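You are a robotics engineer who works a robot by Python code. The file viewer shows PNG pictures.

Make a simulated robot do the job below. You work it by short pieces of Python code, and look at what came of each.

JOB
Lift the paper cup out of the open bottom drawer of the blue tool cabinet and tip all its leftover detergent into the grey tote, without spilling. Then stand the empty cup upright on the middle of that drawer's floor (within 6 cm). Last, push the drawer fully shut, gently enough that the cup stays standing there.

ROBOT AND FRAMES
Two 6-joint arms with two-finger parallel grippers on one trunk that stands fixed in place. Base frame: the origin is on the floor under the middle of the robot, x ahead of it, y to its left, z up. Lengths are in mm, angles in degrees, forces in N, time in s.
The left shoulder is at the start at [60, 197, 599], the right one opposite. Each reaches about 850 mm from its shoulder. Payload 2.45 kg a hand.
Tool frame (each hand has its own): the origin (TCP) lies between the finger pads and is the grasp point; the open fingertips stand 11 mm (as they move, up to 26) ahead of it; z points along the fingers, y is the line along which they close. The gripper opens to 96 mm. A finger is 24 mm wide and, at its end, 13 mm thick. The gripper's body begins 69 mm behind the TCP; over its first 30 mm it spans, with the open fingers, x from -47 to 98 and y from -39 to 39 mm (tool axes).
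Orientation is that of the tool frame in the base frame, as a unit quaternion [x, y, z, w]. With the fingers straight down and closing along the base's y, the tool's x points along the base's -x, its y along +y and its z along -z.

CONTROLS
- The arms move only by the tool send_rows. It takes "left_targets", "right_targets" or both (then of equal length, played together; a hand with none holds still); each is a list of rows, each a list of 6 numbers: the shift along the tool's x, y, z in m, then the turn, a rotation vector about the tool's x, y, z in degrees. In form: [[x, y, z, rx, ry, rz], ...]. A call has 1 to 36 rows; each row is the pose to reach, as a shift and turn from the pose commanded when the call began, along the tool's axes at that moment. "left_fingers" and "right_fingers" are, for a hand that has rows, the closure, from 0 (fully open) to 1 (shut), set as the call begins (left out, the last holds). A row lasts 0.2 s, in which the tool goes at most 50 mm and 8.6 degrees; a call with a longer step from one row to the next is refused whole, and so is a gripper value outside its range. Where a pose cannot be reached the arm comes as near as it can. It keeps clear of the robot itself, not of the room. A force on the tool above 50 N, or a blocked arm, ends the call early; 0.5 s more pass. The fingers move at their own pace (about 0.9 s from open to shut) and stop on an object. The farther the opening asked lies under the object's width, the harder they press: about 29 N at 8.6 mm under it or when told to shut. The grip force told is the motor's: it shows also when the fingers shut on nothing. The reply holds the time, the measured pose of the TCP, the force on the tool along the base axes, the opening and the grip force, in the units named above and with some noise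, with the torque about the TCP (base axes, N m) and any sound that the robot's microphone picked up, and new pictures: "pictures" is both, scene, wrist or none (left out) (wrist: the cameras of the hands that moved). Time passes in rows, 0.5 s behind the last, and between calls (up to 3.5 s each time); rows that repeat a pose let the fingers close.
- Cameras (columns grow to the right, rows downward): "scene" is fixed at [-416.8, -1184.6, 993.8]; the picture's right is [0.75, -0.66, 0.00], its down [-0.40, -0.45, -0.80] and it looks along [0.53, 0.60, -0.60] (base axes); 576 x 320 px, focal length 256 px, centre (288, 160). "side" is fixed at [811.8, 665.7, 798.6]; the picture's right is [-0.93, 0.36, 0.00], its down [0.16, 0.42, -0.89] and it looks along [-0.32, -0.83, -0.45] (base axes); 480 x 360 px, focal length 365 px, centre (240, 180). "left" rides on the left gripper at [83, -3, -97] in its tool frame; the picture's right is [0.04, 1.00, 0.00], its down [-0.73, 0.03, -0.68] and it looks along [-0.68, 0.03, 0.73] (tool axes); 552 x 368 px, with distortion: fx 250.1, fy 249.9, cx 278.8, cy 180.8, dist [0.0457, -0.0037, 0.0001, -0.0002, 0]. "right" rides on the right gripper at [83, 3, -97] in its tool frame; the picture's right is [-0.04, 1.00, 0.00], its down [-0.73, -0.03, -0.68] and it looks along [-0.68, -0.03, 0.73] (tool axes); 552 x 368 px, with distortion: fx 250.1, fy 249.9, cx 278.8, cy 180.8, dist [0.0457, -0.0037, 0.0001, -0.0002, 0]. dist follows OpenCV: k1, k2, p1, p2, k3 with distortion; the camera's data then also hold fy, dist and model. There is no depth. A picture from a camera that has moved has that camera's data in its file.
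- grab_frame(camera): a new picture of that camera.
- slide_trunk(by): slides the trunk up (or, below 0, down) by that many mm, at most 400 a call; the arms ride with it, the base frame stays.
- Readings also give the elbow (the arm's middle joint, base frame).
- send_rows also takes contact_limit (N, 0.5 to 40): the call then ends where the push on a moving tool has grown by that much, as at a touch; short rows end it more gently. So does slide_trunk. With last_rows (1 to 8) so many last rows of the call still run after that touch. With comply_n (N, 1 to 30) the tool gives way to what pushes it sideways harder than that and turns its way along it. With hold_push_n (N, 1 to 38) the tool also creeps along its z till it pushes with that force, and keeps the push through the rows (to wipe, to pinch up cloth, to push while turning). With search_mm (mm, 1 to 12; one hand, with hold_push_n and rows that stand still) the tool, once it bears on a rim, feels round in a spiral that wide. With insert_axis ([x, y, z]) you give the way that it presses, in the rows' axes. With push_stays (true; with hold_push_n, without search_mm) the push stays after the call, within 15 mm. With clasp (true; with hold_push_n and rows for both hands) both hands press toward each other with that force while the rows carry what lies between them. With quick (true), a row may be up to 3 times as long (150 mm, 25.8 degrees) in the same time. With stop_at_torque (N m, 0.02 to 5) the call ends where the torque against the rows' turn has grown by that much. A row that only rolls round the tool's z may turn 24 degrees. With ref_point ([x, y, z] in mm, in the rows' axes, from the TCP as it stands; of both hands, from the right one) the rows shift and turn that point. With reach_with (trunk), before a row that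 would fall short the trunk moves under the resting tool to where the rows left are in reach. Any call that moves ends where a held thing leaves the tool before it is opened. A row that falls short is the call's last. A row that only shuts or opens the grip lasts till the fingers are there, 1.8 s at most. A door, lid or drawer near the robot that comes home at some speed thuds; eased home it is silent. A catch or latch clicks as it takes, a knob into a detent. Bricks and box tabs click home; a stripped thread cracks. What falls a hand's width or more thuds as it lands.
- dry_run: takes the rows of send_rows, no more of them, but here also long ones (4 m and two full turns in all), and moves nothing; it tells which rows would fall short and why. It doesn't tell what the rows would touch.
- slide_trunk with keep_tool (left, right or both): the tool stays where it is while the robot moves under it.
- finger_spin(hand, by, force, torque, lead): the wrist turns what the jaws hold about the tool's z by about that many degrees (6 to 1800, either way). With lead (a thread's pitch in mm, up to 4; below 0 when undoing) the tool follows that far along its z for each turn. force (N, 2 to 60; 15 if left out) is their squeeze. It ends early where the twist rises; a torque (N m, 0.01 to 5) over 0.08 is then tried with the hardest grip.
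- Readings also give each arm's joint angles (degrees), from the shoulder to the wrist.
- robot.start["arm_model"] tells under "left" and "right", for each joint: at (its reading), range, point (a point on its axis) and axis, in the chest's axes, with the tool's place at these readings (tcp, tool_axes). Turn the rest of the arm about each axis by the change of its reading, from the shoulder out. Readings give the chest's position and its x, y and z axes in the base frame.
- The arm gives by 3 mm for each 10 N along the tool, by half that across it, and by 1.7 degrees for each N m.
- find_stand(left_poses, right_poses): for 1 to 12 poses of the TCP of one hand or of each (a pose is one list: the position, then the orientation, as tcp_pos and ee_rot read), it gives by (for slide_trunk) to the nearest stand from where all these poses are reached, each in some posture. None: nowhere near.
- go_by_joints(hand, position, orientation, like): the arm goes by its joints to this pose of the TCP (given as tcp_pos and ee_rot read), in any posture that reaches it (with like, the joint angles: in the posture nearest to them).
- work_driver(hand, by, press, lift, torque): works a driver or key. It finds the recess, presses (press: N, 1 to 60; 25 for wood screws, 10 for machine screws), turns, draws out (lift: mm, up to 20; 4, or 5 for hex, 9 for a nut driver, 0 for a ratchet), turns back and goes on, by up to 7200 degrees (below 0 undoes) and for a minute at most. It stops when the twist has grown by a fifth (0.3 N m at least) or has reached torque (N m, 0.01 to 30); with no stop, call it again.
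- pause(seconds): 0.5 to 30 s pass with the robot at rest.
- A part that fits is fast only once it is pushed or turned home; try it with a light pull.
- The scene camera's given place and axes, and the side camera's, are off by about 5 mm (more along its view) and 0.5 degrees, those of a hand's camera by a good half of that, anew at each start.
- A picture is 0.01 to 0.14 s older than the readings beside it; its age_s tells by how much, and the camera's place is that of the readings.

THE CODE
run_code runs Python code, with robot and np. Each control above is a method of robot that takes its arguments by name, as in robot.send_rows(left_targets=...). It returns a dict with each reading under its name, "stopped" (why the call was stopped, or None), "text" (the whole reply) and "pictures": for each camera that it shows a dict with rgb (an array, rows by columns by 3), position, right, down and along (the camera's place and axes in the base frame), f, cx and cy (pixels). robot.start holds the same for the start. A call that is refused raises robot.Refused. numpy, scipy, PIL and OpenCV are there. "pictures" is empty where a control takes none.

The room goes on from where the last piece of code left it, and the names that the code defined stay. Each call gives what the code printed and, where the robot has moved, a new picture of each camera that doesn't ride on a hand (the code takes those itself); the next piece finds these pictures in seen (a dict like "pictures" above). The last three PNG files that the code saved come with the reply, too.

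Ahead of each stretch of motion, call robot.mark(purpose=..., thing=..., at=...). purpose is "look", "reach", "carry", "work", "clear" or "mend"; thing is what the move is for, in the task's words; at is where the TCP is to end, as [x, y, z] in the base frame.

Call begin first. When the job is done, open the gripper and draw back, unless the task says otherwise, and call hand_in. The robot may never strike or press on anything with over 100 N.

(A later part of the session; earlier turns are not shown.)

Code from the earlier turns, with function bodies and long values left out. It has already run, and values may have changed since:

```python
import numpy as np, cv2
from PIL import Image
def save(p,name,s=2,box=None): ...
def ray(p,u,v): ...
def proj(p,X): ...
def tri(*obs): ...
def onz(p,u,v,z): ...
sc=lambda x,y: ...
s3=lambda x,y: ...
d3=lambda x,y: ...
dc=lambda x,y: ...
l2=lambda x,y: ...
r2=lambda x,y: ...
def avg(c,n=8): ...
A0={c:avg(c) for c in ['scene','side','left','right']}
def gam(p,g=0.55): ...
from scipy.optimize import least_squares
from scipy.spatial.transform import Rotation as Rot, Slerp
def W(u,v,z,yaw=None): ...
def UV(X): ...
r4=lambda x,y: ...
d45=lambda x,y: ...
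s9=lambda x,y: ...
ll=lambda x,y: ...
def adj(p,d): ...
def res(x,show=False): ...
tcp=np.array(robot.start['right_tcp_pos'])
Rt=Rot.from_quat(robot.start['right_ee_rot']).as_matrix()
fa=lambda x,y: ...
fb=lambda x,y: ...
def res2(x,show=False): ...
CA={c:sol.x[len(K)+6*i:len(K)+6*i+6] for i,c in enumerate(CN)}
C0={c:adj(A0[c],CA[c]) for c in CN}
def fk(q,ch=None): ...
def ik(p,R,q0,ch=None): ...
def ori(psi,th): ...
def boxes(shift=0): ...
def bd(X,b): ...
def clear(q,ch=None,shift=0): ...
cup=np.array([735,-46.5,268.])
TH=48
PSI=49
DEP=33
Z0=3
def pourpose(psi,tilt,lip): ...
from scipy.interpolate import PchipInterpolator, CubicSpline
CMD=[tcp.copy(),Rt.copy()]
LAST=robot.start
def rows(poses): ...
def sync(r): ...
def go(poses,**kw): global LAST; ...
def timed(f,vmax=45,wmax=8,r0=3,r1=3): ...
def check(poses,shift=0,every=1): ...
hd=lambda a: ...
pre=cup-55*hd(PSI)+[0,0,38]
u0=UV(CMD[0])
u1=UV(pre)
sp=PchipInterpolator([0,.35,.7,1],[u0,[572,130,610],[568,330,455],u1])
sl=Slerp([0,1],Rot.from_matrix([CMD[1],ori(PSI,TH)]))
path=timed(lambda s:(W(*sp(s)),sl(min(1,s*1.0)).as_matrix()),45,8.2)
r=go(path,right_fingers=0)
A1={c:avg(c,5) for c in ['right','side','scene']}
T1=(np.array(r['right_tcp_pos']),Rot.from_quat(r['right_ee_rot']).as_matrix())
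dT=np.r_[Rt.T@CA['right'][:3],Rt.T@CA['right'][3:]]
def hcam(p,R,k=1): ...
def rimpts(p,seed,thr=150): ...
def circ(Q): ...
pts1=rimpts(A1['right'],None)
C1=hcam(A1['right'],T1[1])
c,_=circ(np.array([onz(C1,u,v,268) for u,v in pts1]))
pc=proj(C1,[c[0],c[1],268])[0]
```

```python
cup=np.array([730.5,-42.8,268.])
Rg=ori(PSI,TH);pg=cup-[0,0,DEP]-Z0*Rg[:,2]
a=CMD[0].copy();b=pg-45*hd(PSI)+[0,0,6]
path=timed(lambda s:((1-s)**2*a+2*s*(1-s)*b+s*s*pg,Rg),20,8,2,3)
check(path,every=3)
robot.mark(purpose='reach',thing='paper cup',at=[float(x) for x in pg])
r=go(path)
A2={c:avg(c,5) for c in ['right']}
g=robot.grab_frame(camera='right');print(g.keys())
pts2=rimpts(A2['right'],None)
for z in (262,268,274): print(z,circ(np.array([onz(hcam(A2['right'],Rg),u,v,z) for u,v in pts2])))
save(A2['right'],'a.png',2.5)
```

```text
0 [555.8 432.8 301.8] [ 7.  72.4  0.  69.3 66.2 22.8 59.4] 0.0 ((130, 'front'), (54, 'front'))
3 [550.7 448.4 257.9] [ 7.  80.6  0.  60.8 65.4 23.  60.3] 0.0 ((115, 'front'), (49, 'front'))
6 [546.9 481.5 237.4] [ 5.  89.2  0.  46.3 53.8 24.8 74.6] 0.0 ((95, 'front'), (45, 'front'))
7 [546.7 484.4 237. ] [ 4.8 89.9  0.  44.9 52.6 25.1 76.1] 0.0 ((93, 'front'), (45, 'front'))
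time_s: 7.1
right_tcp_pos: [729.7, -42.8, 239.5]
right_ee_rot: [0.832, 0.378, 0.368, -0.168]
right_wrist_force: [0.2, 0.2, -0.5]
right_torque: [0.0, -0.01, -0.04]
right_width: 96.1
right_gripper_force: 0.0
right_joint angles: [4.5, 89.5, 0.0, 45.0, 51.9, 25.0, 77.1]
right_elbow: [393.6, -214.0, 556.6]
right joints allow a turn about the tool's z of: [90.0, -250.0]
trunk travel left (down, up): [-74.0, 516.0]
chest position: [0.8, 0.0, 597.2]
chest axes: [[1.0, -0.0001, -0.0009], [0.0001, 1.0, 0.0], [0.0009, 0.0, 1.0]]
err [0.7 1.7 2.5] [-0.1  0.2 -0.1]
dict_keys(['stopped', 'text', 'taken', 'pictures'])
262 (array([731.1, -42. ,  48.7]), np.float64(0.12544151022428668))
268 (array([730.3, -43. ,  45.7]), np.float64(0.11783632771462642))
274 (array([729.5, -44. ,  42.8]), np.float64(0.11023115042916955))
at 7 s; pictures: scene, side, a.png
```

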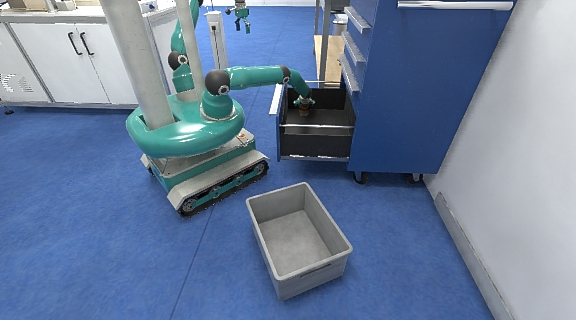

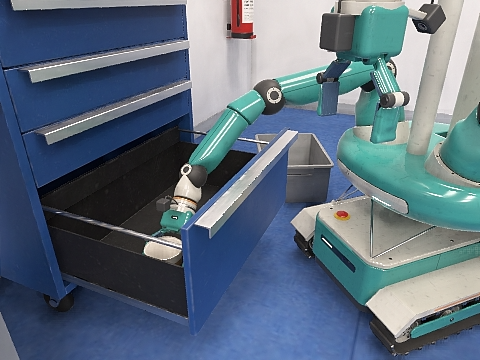

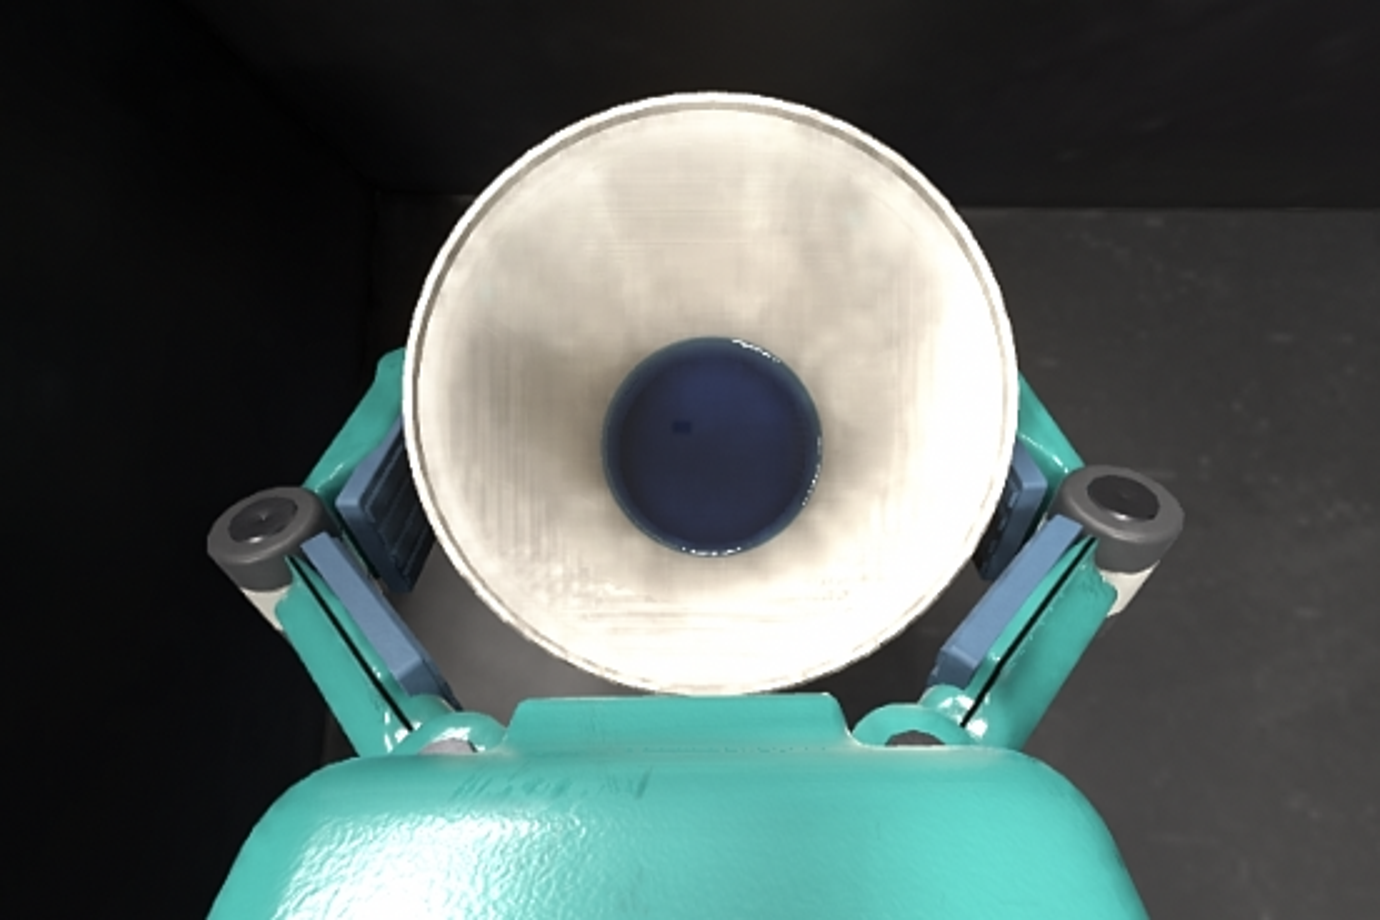

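```python
print(Rg.T@(A2['right']['position']-pg))
pg2=pg+Rg[:,1]*2.0+[0,0,-1]
r=go([(pg2,Rg)]*3,right_fingers=1-79.5/96)
A3={c:avg(c,5) for c in ['right']}
pts3=rimpts(A3['right'],None)
print(circ(np.array([onz(hcam(A3['right'],Rg),u,v,268) for u,v in pts3])),Rg.T@(A3['right']['position']-pg2))
save(A3['right'],'a.png',2.5)
```

```text
[ 85.4   2.2 -97.2]
time_s: 7.9
right_tcp_pos: [731.5, -45.6, 238.8]
right_ee_rot: [0.832, 0.378, 0.369, -0.169]
right_wrist_force: [-0.9, 0.3, 1.7]
right_mean force: [-0.16, -0.24, 1.02]
right_torque: [0.05, 0.01, -0.02]
right_width: 81.6
right_gripper_force: 4.6
right_joint angles: [4.6, 90.0, 0.0, 43.8, 50.7, 25.5, 78.3]
right_elbow: [394.4, -208.3, 556.5]
right joints allow a turn about the tool's z of: [90.0, -250.0]
trunk travel left (down, up): [-74.0, 516.0]
chest position: [0.7, 0.0, 597.3]
chest axes: [[1.0, -0.0001, -0.0007], [0.0001, 1.0, 0.0], [0.0007, 0.0, 1.0]]
err [1.  0.2 2.8] [ 0.   0.2 -0.1]
(array([729.3, -43.3,  45.4]), np.float64(0.39642172128453473)) [ 85.7   3.2 -99.1]
at 8 s; pictures: scene, side, a.png
```

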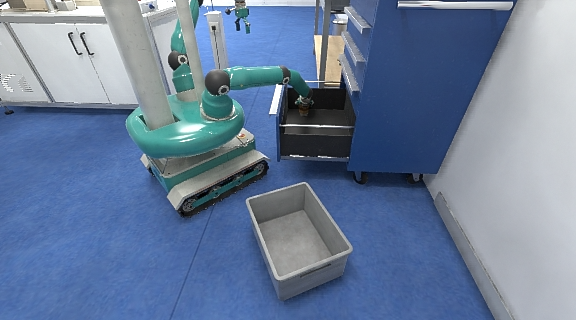

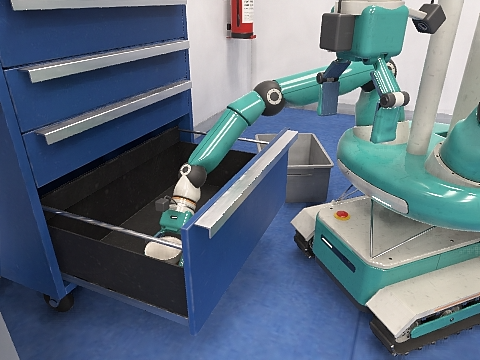

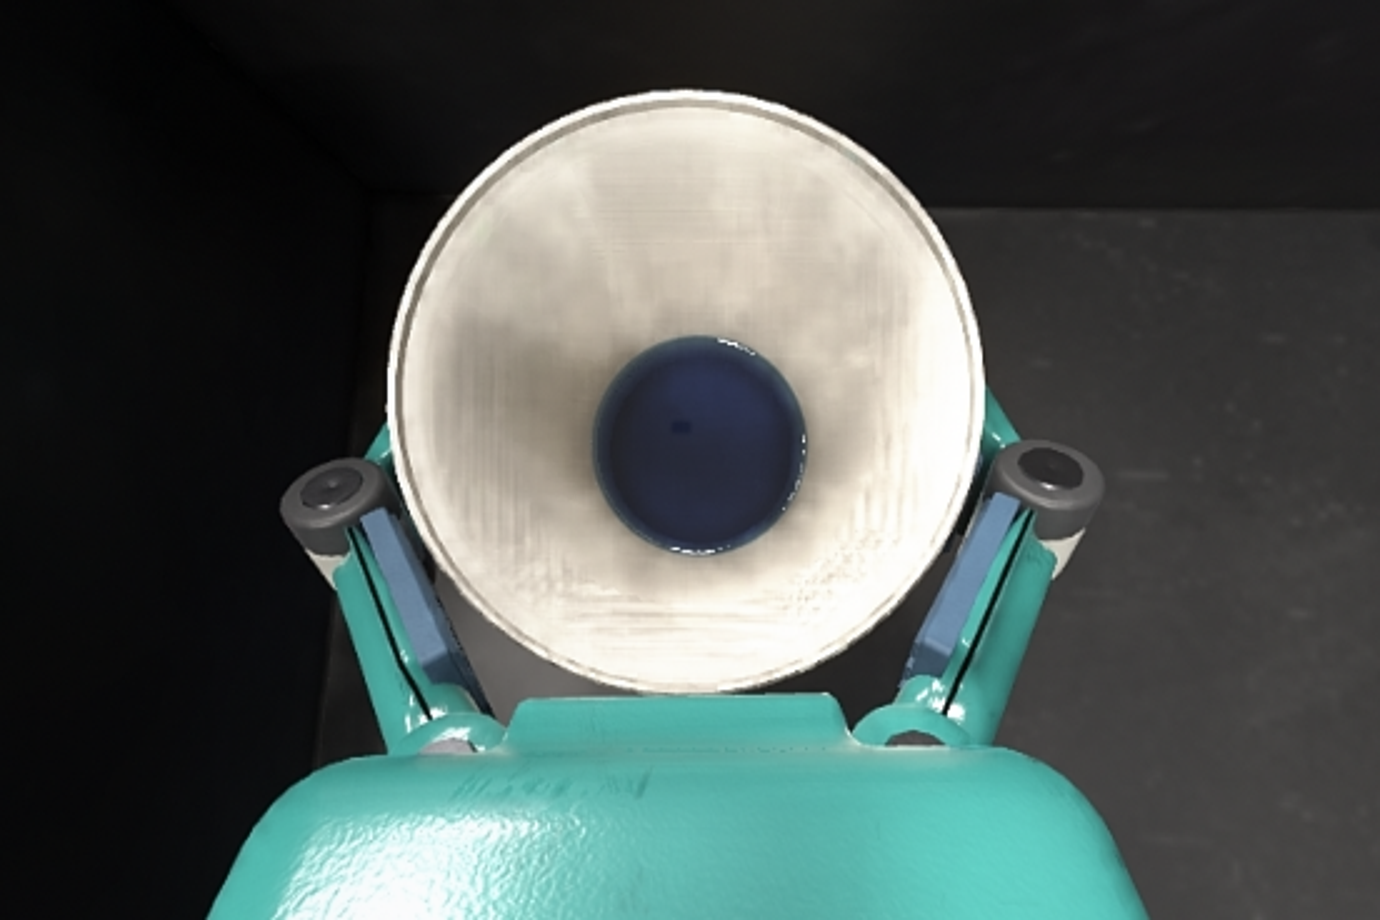

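```python
def rimshape(p):
    pts=rimpts(p,None);pts=pts[pts[:,1]<270]
    C=hcam(A3['right'],Rg);Q=np.array([onz(C,u,v,268) for u,v in pts])-cup
    Q=np.stack([Q@hd(PSI),Q@Rg[:,1]],1)
    s=least_squares(lambda x:45*(np.hypot((Q[:,0]-x[0])/x[2],(Q[:,1]-x[1])/x[3])-1),[0,0,45,45],loss='cauchy',f_scale=.3)
    return np.round(s.x,2).tolist()
print(rimshape(A2['right']),rimshape(A3['right']))
DEP=30;PT=-6;LIP=np.array([18,-702.])
lipz=lambda t:np.interp(t,[0,75],[310,225])
ps,Rs=pourpose(PT,0,[*LIP,lipz(0)])
sp=PchipInterpolator([0,.09,.27,.48,.66,.85,1],[UV(pg2),[552,470,335],[565,300,485],[565,50,520],[555,-160,510],[515,-390,420],UV(ps)])
hs=PchipInterpolator([0,.2,.48,.85,1],[PSI,PSI,35,0,PT])
path=timed(lambda s:(W(*sp(s)),ori(float(hs(s)),TH)),47,8,5,5)
print(len(path));check(path,every=2)
print(robot.dry_run(right_targets=rows(path))['text'])
```

```text
[-1.62, 3.06, 45.84, 46.09] [-1.16, -0.53, 45.89, 44.84]
32
0 [548.8 484.5 240.6] [ 4.8 89.5  0.  44.8 51.8 25.4 77. ] 0.0 ((96, 'front'), (47, 'front'))
2 [549.7 481.7 277.3] [ 3.7 82.7  0.  52.7 53.5 24.1 75.8] 0.0 ((116, 'front'), (48, 'front'))
4 [552.8 465.1 348.7] [ 2.6 70.2  0.  65.5 53.6 23.4 76.6] 0.0 ((128, 'front'), (51, 'front'))
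6 [559.  408.6 420.3] [ 4.7 54.8  0.  81.3 54.9 24.3 73.6] 0.0 ((160, 'front'), (57, 'front'))
8 [564.2 333.1 472.2] [ 9.4 40.9  0.  94.6 54.7 27.  70.4] 0.0 ((183, 'uph'), (71, 'front'))
10 [565.  245.1 498.1] [ 17.   28.8   0.  107.6  58.   28.8  63.1] 0.0 ((191, 'uph'), (86, 'front'))
12 [565.  154.4 513.1] [ 27.4  18.4   0.  117.2  59.2  32.3  57.1] 0.0 ((199, 'uph'), (97, 'front'))
14 [565.   62.7 519.9] [ 40.8  10.8   0.  122.5  57.9  38.6  52.1] 0.0 ((209, 'uph'), (103, 'front'))
16 [563.2 -29.3 518.4] [ 56.4   6.9   0.  124.2  56.6  46.1  46.5] 0.0 ((230, 'front'), (101, 'front'))
18 [ 557.8 -121.   513.1] [ 72.5   6.2   0.  123.   56.5  53.1  41.4] 0.0 ((264, 'front'), (109, 'front'))
20 [ 549.6 -211.6  500.9] [ 87.    9.7   0.  118.2  56.7  59.4  37.6] 0.0 ((280, 'handle'), (159, 'front'))
22 [ 535.5 -297.1  470.4] [ 98.4  17.8   0.  110.6  57.2  63.7  33.9] 0.0 ((280, 'handle'), (214, 'front'))
24 [ 518.2 -377.   428.2] [106.7  28.5   0.   99.6  57.2  67.2  32.4] 0.0 ((280, 'handle'), (279, 'front'))
26 [ 498.8 -446.8  371.9] [112.2  41.6   0.   85.1  56.9  70.1  32.7] 0.0 ((280, 'handle'), (343, 'front'))
28 [ 482.3 -491.6  316.1] [115.1  53.6   0.   71.   56.4  72.3  34.1] 0.0 ((280, 'handle'), (386, 'front'))
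30 [ 473.8 -510.8  285.9] [116.2  60.3   0.   62.4  56.   73.9  35.6] 0.0 ((280, 'handle'), (404, 'front'))
31 [ 472.7 -513.1  282. ] [116.4  61.2   0.   61.2  55.9  74.1  35.9] 0.0 ((280, 'handle'), (407, 'front'))
every row is in reach
at 8 s; pictures: scene, side
```

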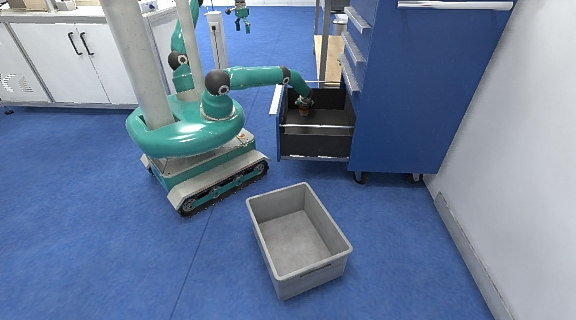

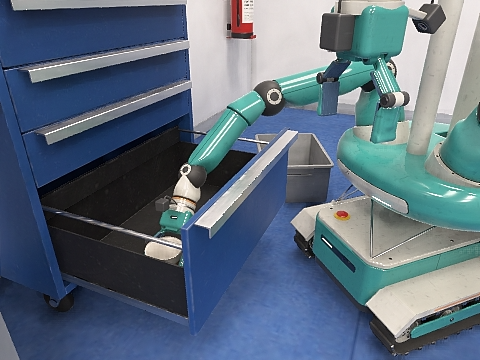

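```python
robot.mark(purpose='carry',thing='paper cup',at=[float(x) for x in ps])
r=go(path)
A4={c:avg(c,5) for c in ['right','scene']}
print(rimshape(A4['right']))
save(A4['right'],'a.png',2.5);save(A4['scene'],'b.png',4,(170,60,420,310))
```

```text
time_s: 9.2
right_tcp_pos: [723.5, -56.5, 331.7]
right_ee_rot: [0.833, 0.377, 0.368, -0.169]
right_wrist_force: [0.0, 0.1, -1.0]
right_torque: [0.04, 0.02, 0.01]
right_width: 80.4
right_gripper_force: 1.3
right_joint angles: [2.5, 73.2, 0.0, 62.3, 52.6, 23.4, 77.9]
right_elbow: [388.5, -233.9, 654.3]
right joints allow a turn about the tool's z of: [90.0, -250.0]
trunk travel left (down, up): [-74.0, 516.0]
chest position: [1.0, 0.0, 597.2]
chest axes: [[1.0, -0.0001, -0.0011], [0.0001, 1.0, 0.0], [0.0011, 0.0, 1.0]]
stopped in row 5 (right hand): the held thing left the tool; the commanded pose is now the measured one
[-1.3, -0.31, 44.53, 42.55]
at 9 s; pictures: scene, side, a.png, b.png
```

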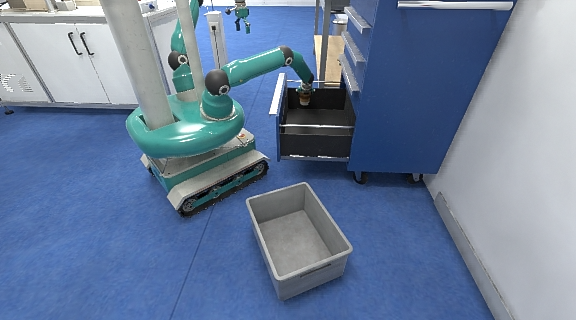

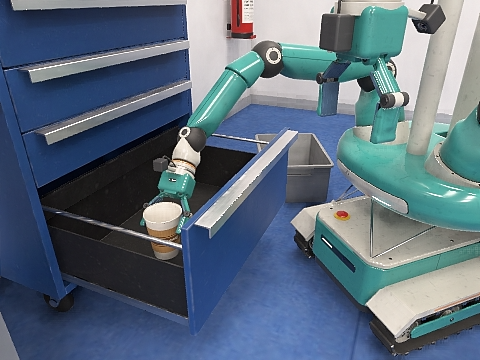

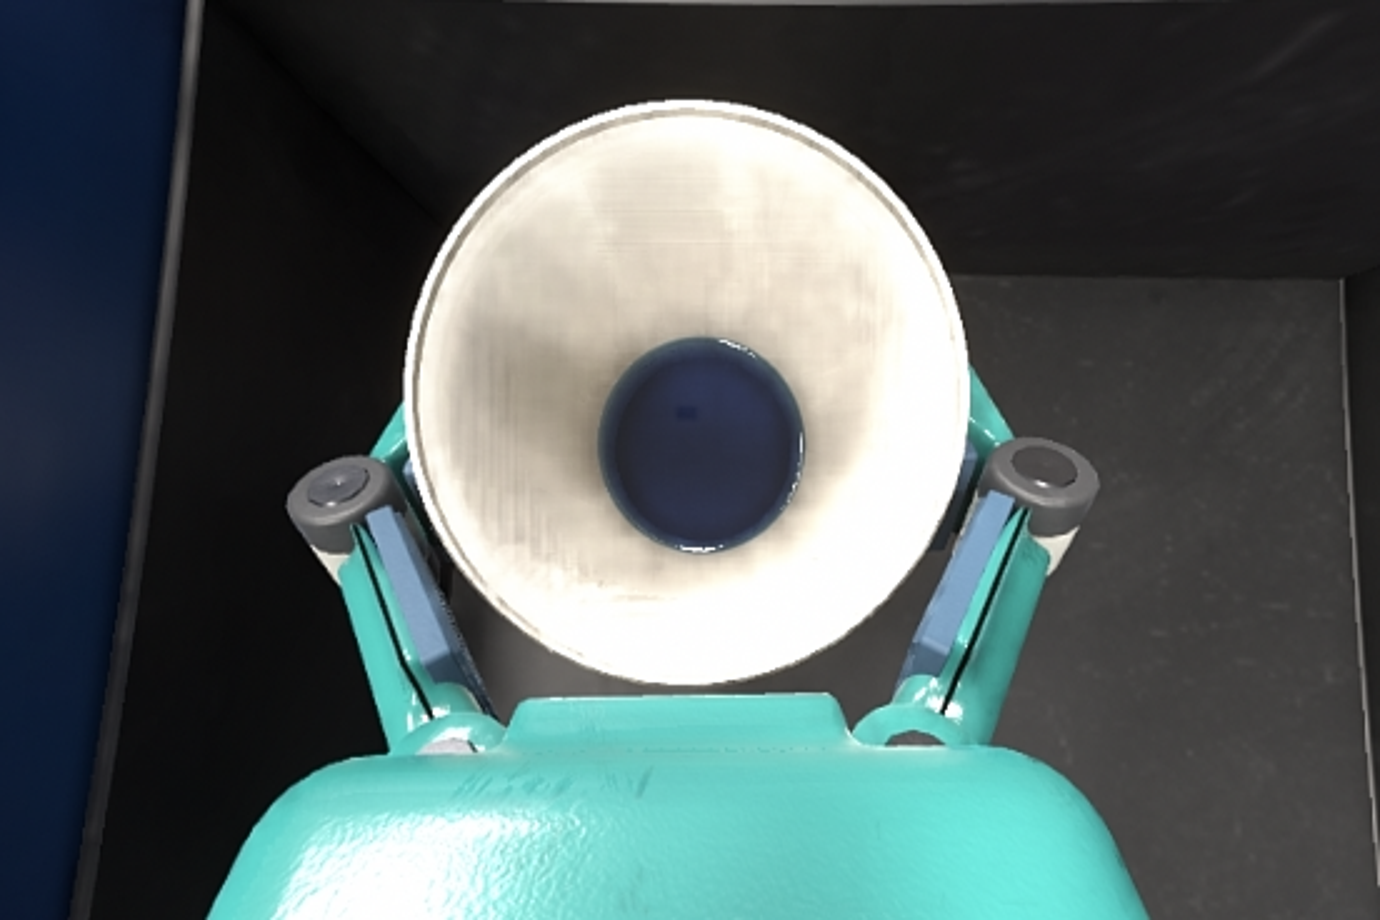

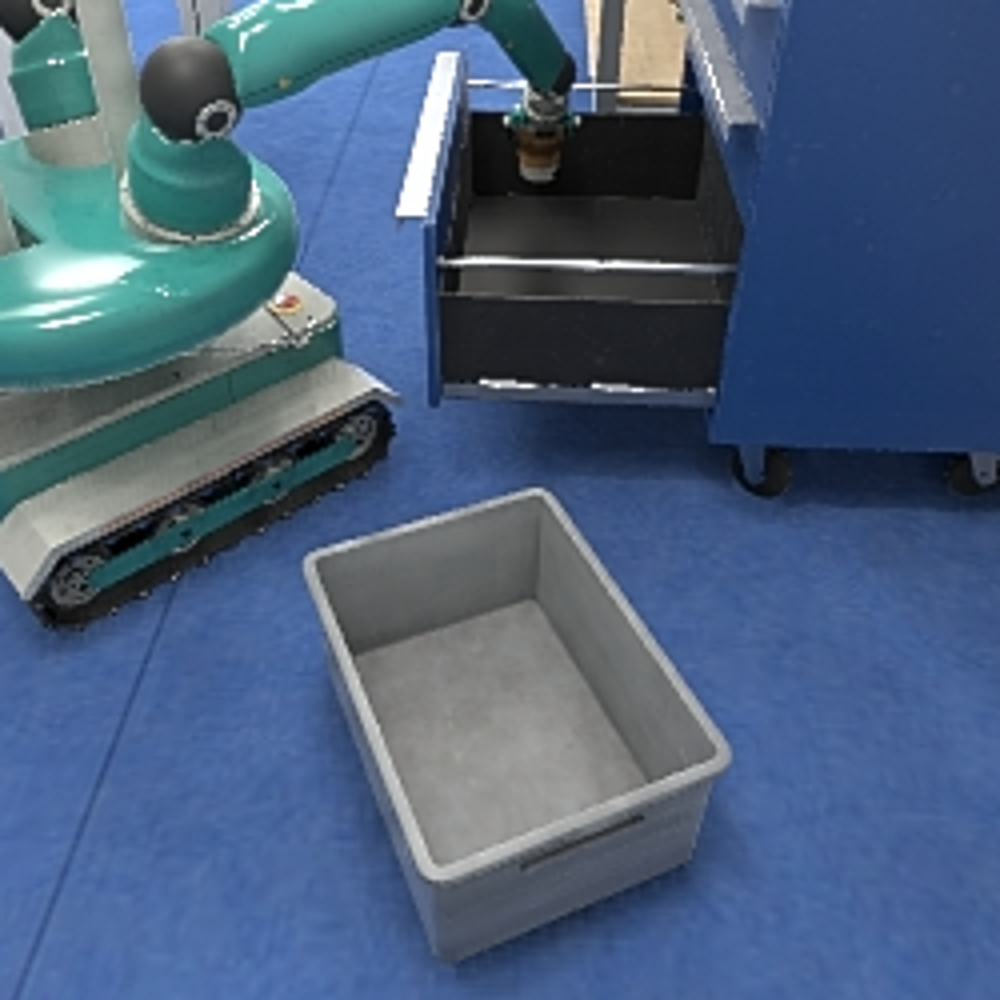

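```python
robot.mark(purpose='mend',thing='paper cup',at=[float(x) for x in CMD[0]])
r=go([(CMD[0].copy(),Rg)]*3,right_fingers=1-75.5/96)
A5={c:avg(c,5) for c in ['right','side']}
print(rimshape(A5['right']))
save(A5['right'],'a.png',2.5);save(gam(A5['side'],.8),'b.png',9,(125,145,215,275))
```

```text
time_s: 9.8
right_tcp_pos: [723.8, -56.4, 331.8]
right_ee_rot: [0.833, 0.378, 0.367, -0.169]
right_wrist_force: [-0.1, -0.6, -0.3]
right_mean force: [0.04, 0.28, 0.36]
right_torque: [0.01, 0.02, 0.01]
right_width: 77.8
right_gripper_force: 6.9
right_joint angles: [2.5, 73.3, 0.0, 62.0, 52.2, 23.5, 78.3]
right_elbow: [391.6, -231.5, 652.9]
right joints allow a turn about the tool's z of: [90.0, -250.0]
trunk travel left (down, up): [-74.0, 516.0]
chest position: [0.8, 0.0, 597.2]
chest axes: [[1.0, 0.0, -0.0009], [0.0, 1.0, 0.0], [0.0009, 0.0, 1.0]]
err [0.3 0.1 0.1] [-0.1  0.4 -0.1]
[-1.04, -0.29, 44.02, 40.55]
at 10 s; pictures: scene, side, a.png, b.png
```

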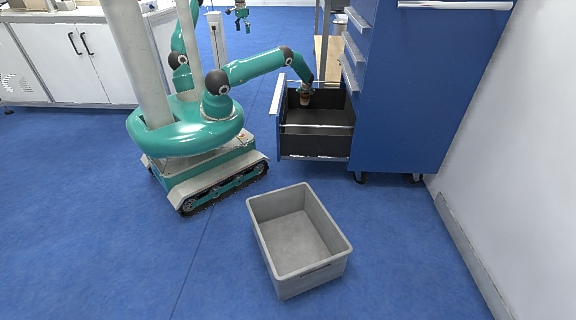

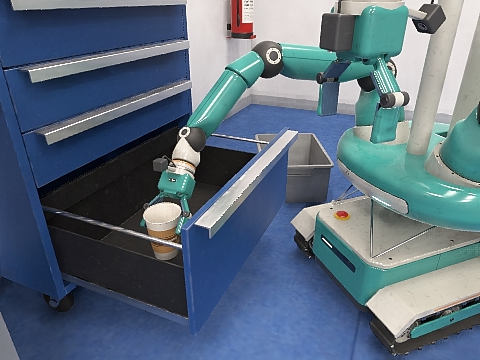

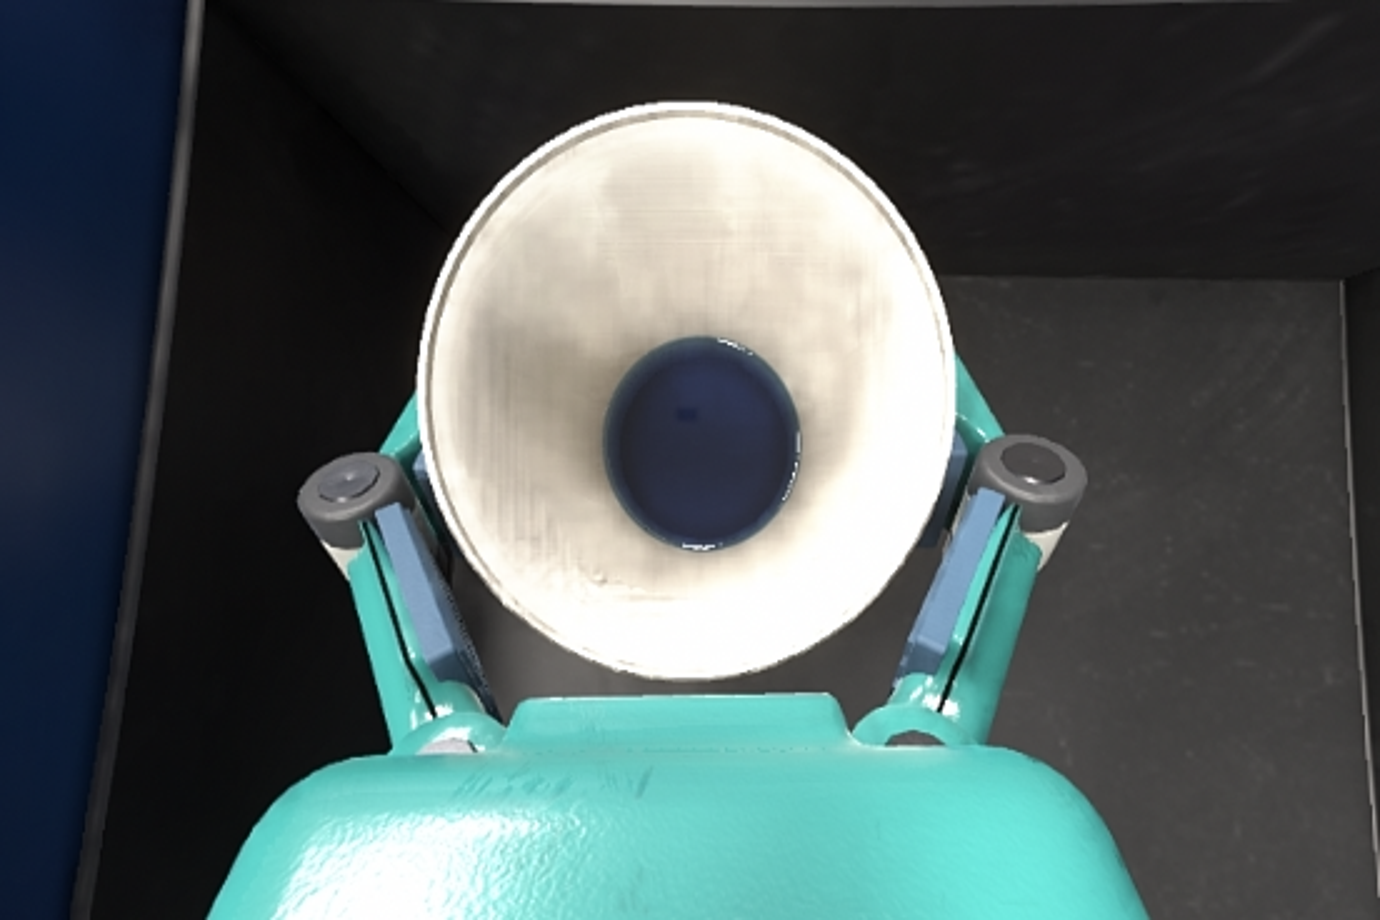

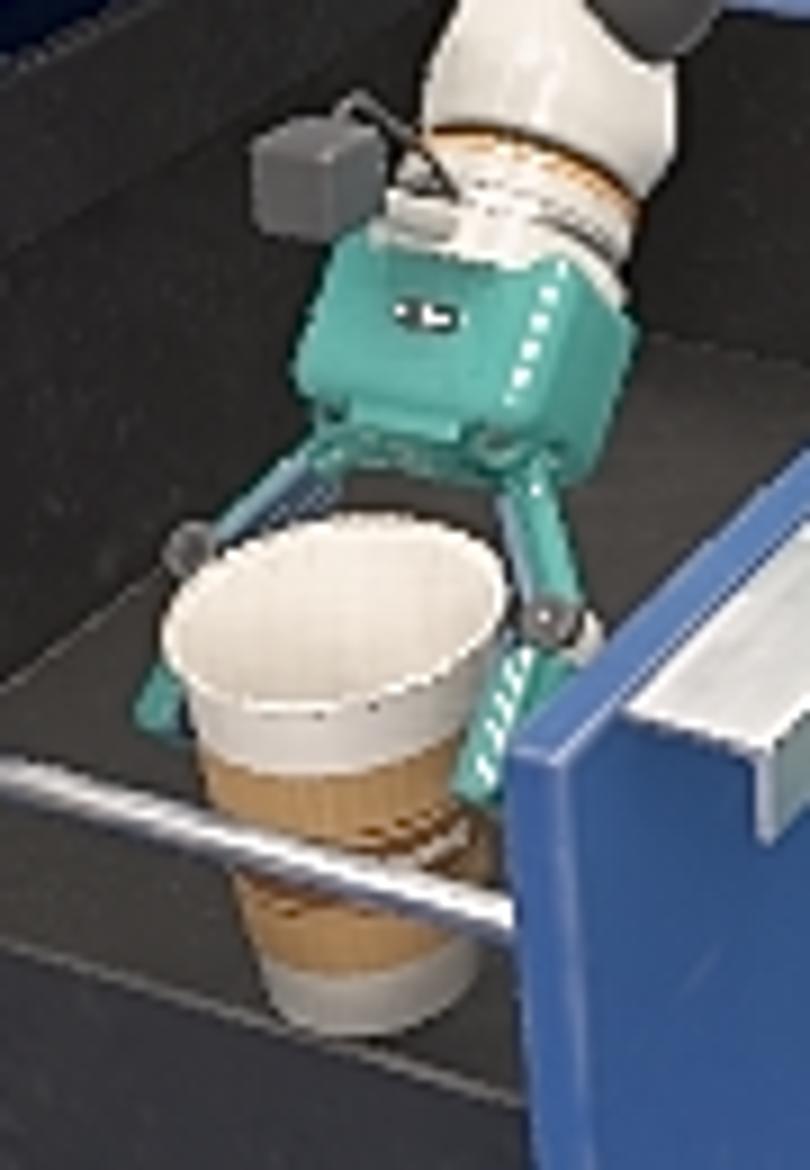

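```python
DEP=26
ps,Rs=pourpose(PT,0,[*LIP,lipz(0)])
sp=PchipInterpolator([.09,.27,.48,.66,.85,1],[UV(CMD[0]),[565,300,485],[565,50,520],[555,-160,510],[515,-390,420],UV(ps)])
path=timed(lambda s:(W(*sp(.09+.91*s)),ori(float(hs(.09+.91*s)),TH)),45,8,5,5)
print(len(path))
robot.mark(purpose='carry',thing='paper cup',at=[float(x) for x in ps])
r=go(path)
A6={c:avg(c,5) for c in ['right','scene']}
print(rimshape(A6['right']))
save(A6['right'],'a.png',2.5);save(A6['scene'],'b.png',4,(170,60,420,310))
```

```text
31
time_s: 16.4
right_tcp_pos: [-29.4, -698.0, 286.2]
right_ee_rot: [0.912, -0.045, 0.407, 0.022]
right_wrist_force: [0.1, 0.2, -1.0]
right_torque: [-0.02, -0.05, -0.03]
right_width: 76.4
right_gripper_force: 3.0
right_joint angles: [116.4, 60.6, 0.0, 61.4, 55.7, 74.4, 36.0]
right_elbow: [-75.5, -502.2, 629.9]
right joints allow a turn about the tool's z of: [130.0, -200.0]
trunk travel left (down, up): [-74.0, 516.0]
chest position: [0.4, -0.1, 597.2]
chest axes: [[1.0, 0.0001, -0.0002], [-0.0001, 1.0, 0.0002], [0.0002, -0.0002, 1.0]]
err [-0.4 -0.9  0.2] [-0.2 -0.1  0.3]
[-0.66, -0.17, 43.81, 39.94]
at 16 s; pictures: scene, side, a.png, b.png
```

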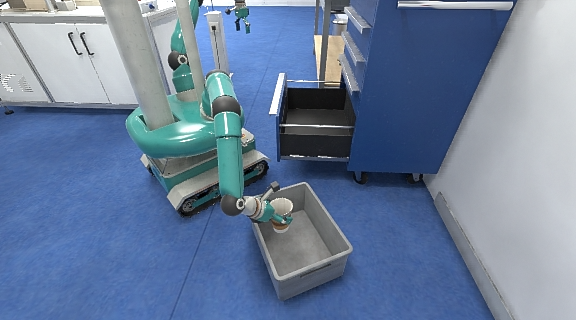

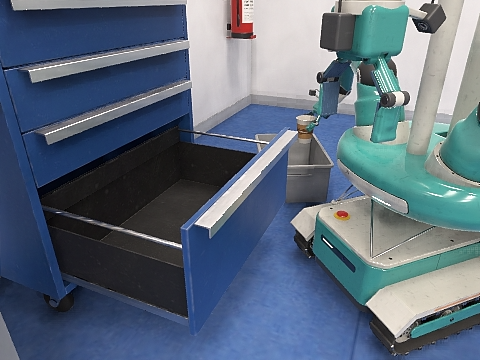

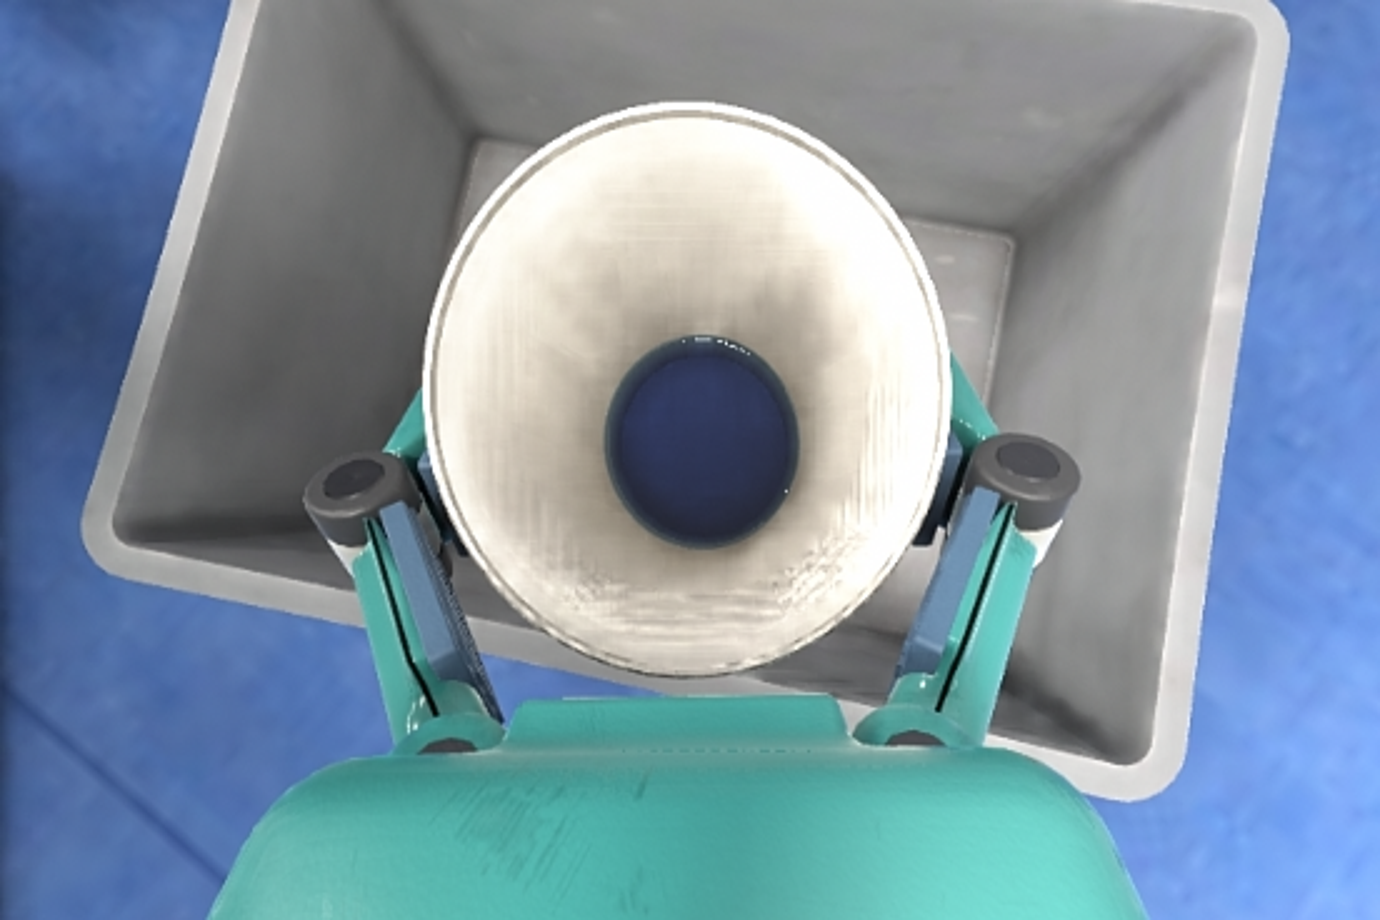

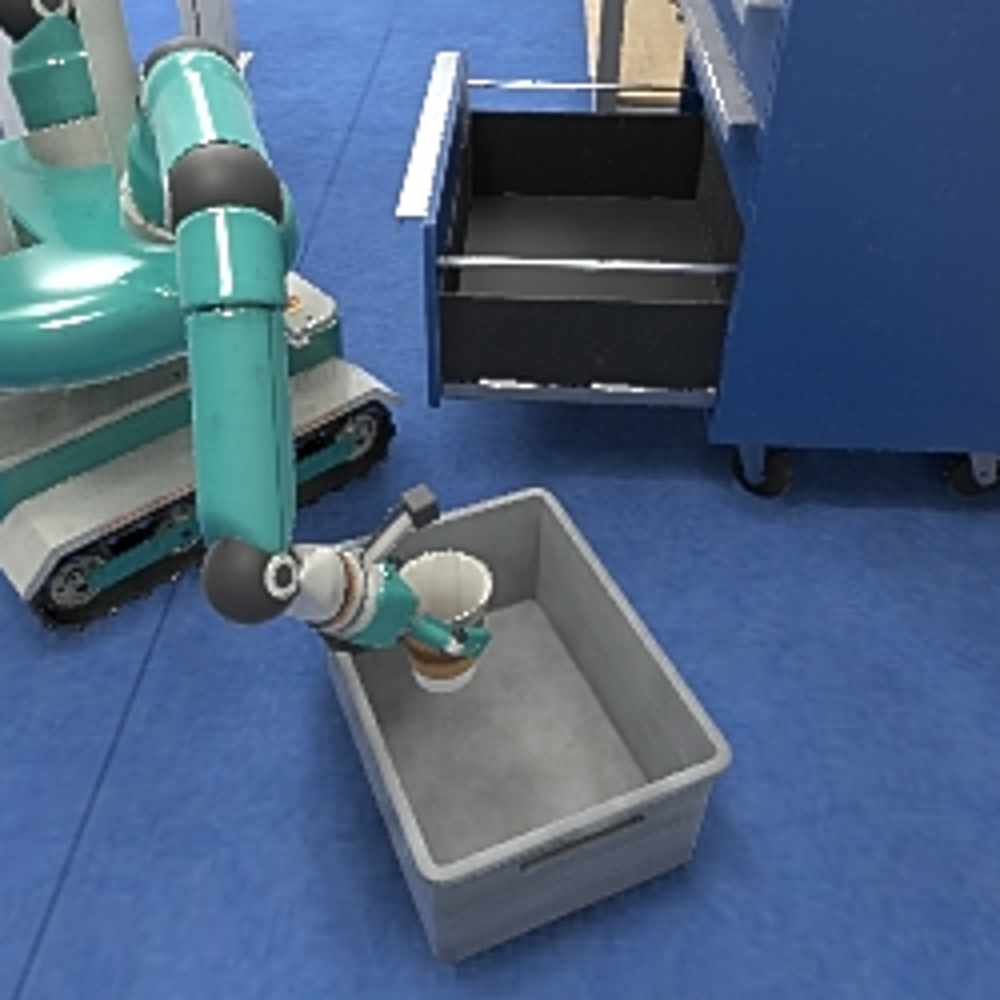

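```python
C6=hcam(A6['right'],CMD[1])
print([onz(C6,x/2.5,y/2.5,173) for x,y in [(88,563),(1170,792),(1283,10)]])
pp=lambda t:pourpose(PT,t,[*LIP,lipz(t)])
path=timed(lambda s:pp(62*s),45,6,2,2);print(len(path))
robot.mark(purpose='work',thing='paper cup (tip the detergent into the grey tote)',at=[float(x) for x in pp(120)[0]])
r=go(path)
A7={c:avg(c,5) for c in ['right','scene']}
print(rimshape(A7['right']))
save(A7['right'],'a.png',2.5);save(A7['scene'],'b.png',5,(200,120,400,310))
```

```text
[array([ -38.7, -466.6,  173. ]), array([-164. , -841.9,  173. ]), array([ 112. , -935.8,  173. ])]
13
time_s: 19.7
right_tcp_pos: [-24.4, -698.6, 270.0]
right_ee_rot: [0.991, -0.052, -0.123, -0.004]
right_wrist_force: [-0.5, -0.6, -1.3]
right_torque: [0.02, 0.02, 0.02]
right_width: 76.4
right_gripper_force: 3.1
right_joint angles: [93.5, 45.6, 0.0, 80.7, -22.2, 36.2, 111.0]
right_elbow: [45.6, -515.4, 705.2]
right joints allow a turn about the tool's z of: [60.0, -280.0]
trunk travel left (down, up): [-74.0, 516.0]
chest position: [0.5, -0.1, 597.2]
chest axes: [[1.0, 0.0001, -0.0003], [-0.0001, 1.0, 0.0001], [0.0003, -0.0001, 1.0]]
err [ 0.7 -1.1 -0.2] [-0.3  0.2  0. ]
[7.94, -0.55, 37.69, 43.72]
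at 20 s; pictures: scene, side, a.png, b.png
```

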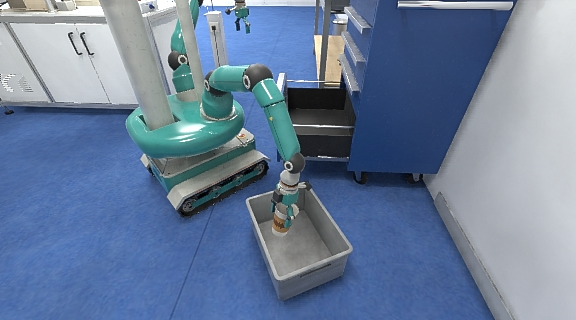

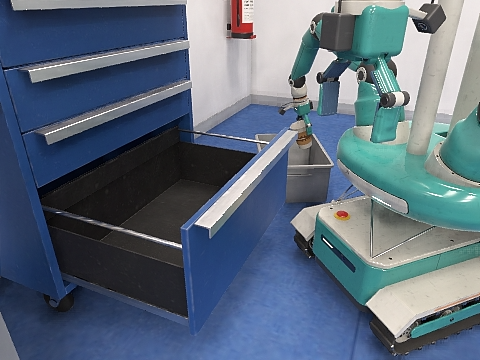

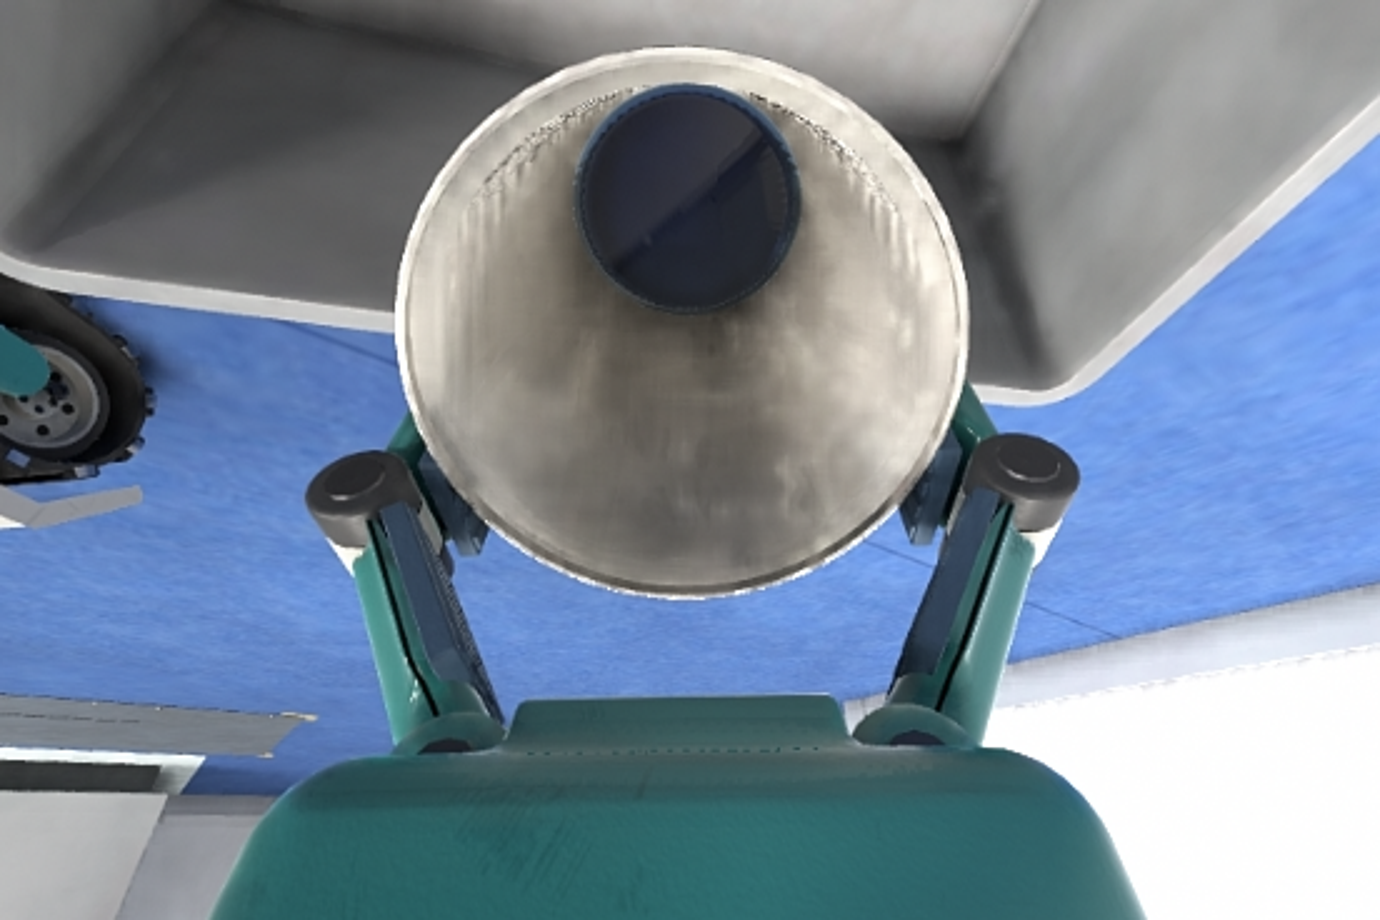

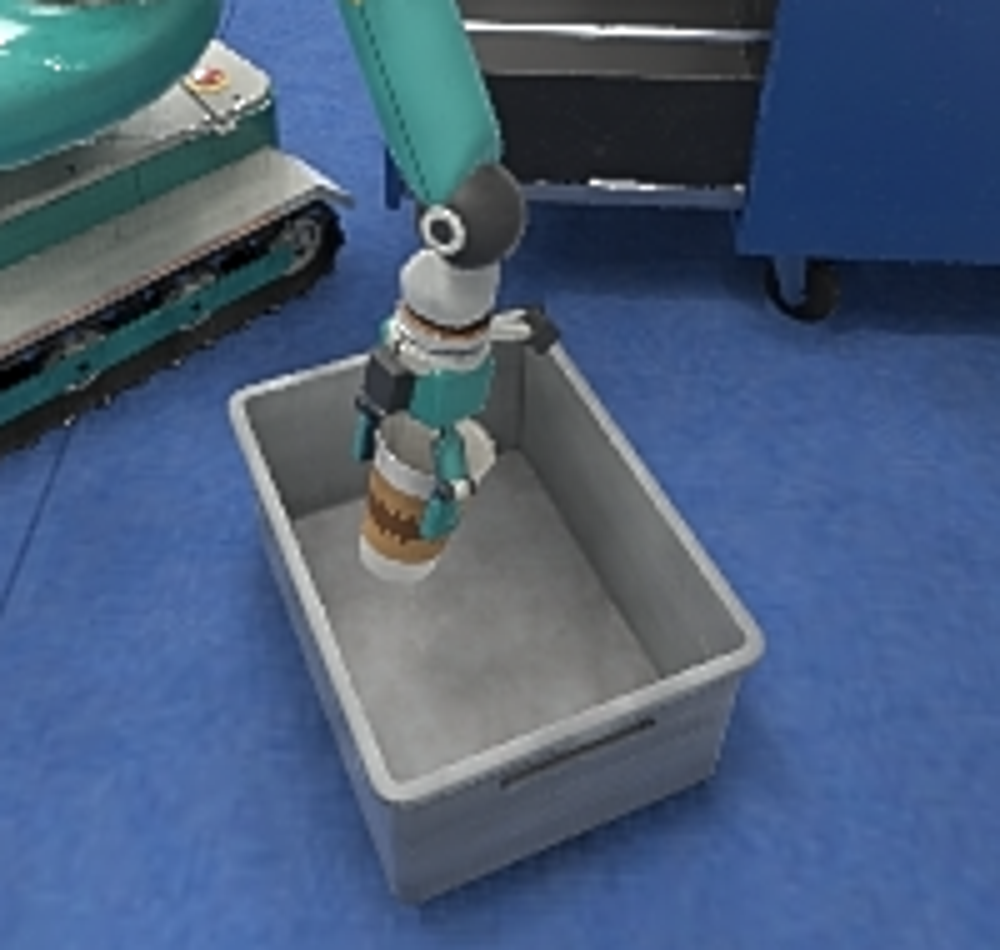

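```python
# hand camera in tool frame
CT=dict(A0['right']);c0=C0['right']
CT['position']=Rt.T@(c0['position']-tcp)
for k in ['right','down','along']: CT[k]=Rt.T@c0[k]
print(CT['position'])
def fitcup(pts,x0,b=None):
    rays=np.array([ray(CT,u,v)[1] for u,v in pts]);o=CT['position']
    def f(x):
        c=x[:3];rho=np.radians(x[3]);a=np.array([np.sin(rho),0,-np.cos(rho)]);fw=np.array([np.cos(rho),0,np.sin(rho)])
        Q=o+rays*(((c-o)@a)/(rays@a))[:,None]-c
        return np.r_[45*(np.hypot(Q@fw/45.8,Q[:,1]/x[4])-1),(x[4]-b)*10 if b else (x[3]-x0[3])*10]
    s=least_squares(f,x0,loss='soft_l1',f_scale=.3);return s.x,np.std(s.fun)
p5=rimpts(A5['right'],None);p5=p5[p5[:,1]<270];print(fitcup(p5,[19,0,-14,48,42]))
p6=np.array([(690,101),(424,385),(951,385),(700,677),(500,190),(880,192),(500,578),(880,590)])/2.5;print(fitcup(p6,[19,0,-14,48,42]))
p7=np.array([(680,46),(395,320),(969,315),(690,600),(480,126),(880,123),(490,526),(890,513)])/2.5
x7,e=fitcup(p7,[14,0,-18,8,41.7],41.7);print(x7,e)
def cupwire(x,H=110):
    c=x[:3];rho=np.radians(x[3]);a=np.array([np.sin(rho),0,-np.cos(rho)]);fw=np.array([np.cos(rho),0,np.sin(rho)]);t=np.linspace(0,2*np.pi,60)[:,None]
    return [c+45.8*np.cos(t)*fw+x[4]*np.sin(t)*[0,1,0],c-H*a+30*np.cos(t)*fw+29*np.sin(t)*[0,1,0]]
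def draw(p,cam,curves,name,s,box=None):
    im=np.asarray(p['rgb']).astype(np.uint8);box=box or (0,0,im.shape[1],im.shape[0])
    im=cv2.resize(im[box[1]:box[3],box[0]:box[2]],None,fx=s,fy=s,interpolation=cv2.INTER_CUBIC)
    for c in curves: cv2.polylines(im,[((proj(cam,c)-box[:2])*s).astype(np.int32)],False,(255,0,0),1)
    Image.fromarray(im).save(name)
draw(A7['right'],CT,cupwire(x7),'a.png',2.5)
draw(A7['scene'],C0['scene'],[CMD[0]+c@CMD[1].T for c in cupwire(x7)],'b.png',12,(250,180,320,250))
draw(A7['side'],C0['side'],[CMD[0]+c@CMD[1].T for c in cupwire(x7)],'c.png',12,(270,95,340,165))
```

```text
[ 78.4   4.  -96. ]
(array([ 20.3,  -0.3, -15.4,  48. ,  42.2]), np.float64(0.10815234393029013))
(array([ 20.2,   0. , -15. ,  48. ,  41.3]), np.float64(0.4230730130896129))
[ 19.   -0.3 -20.3   5.2  41.7] 0.32744545301357847
Traceback (most recent call last):
  File "code20", line 28, in <module>
    draw(A7['side'],C0['side'],[CMD[0]+c@CMD[1].T for c in cupwire(x7)],'c.png',12,(270,95,340,165))
         ~~^^^^^^^^
KeyError: 'side'
at 20 s; pictures: a.png, b.png
```

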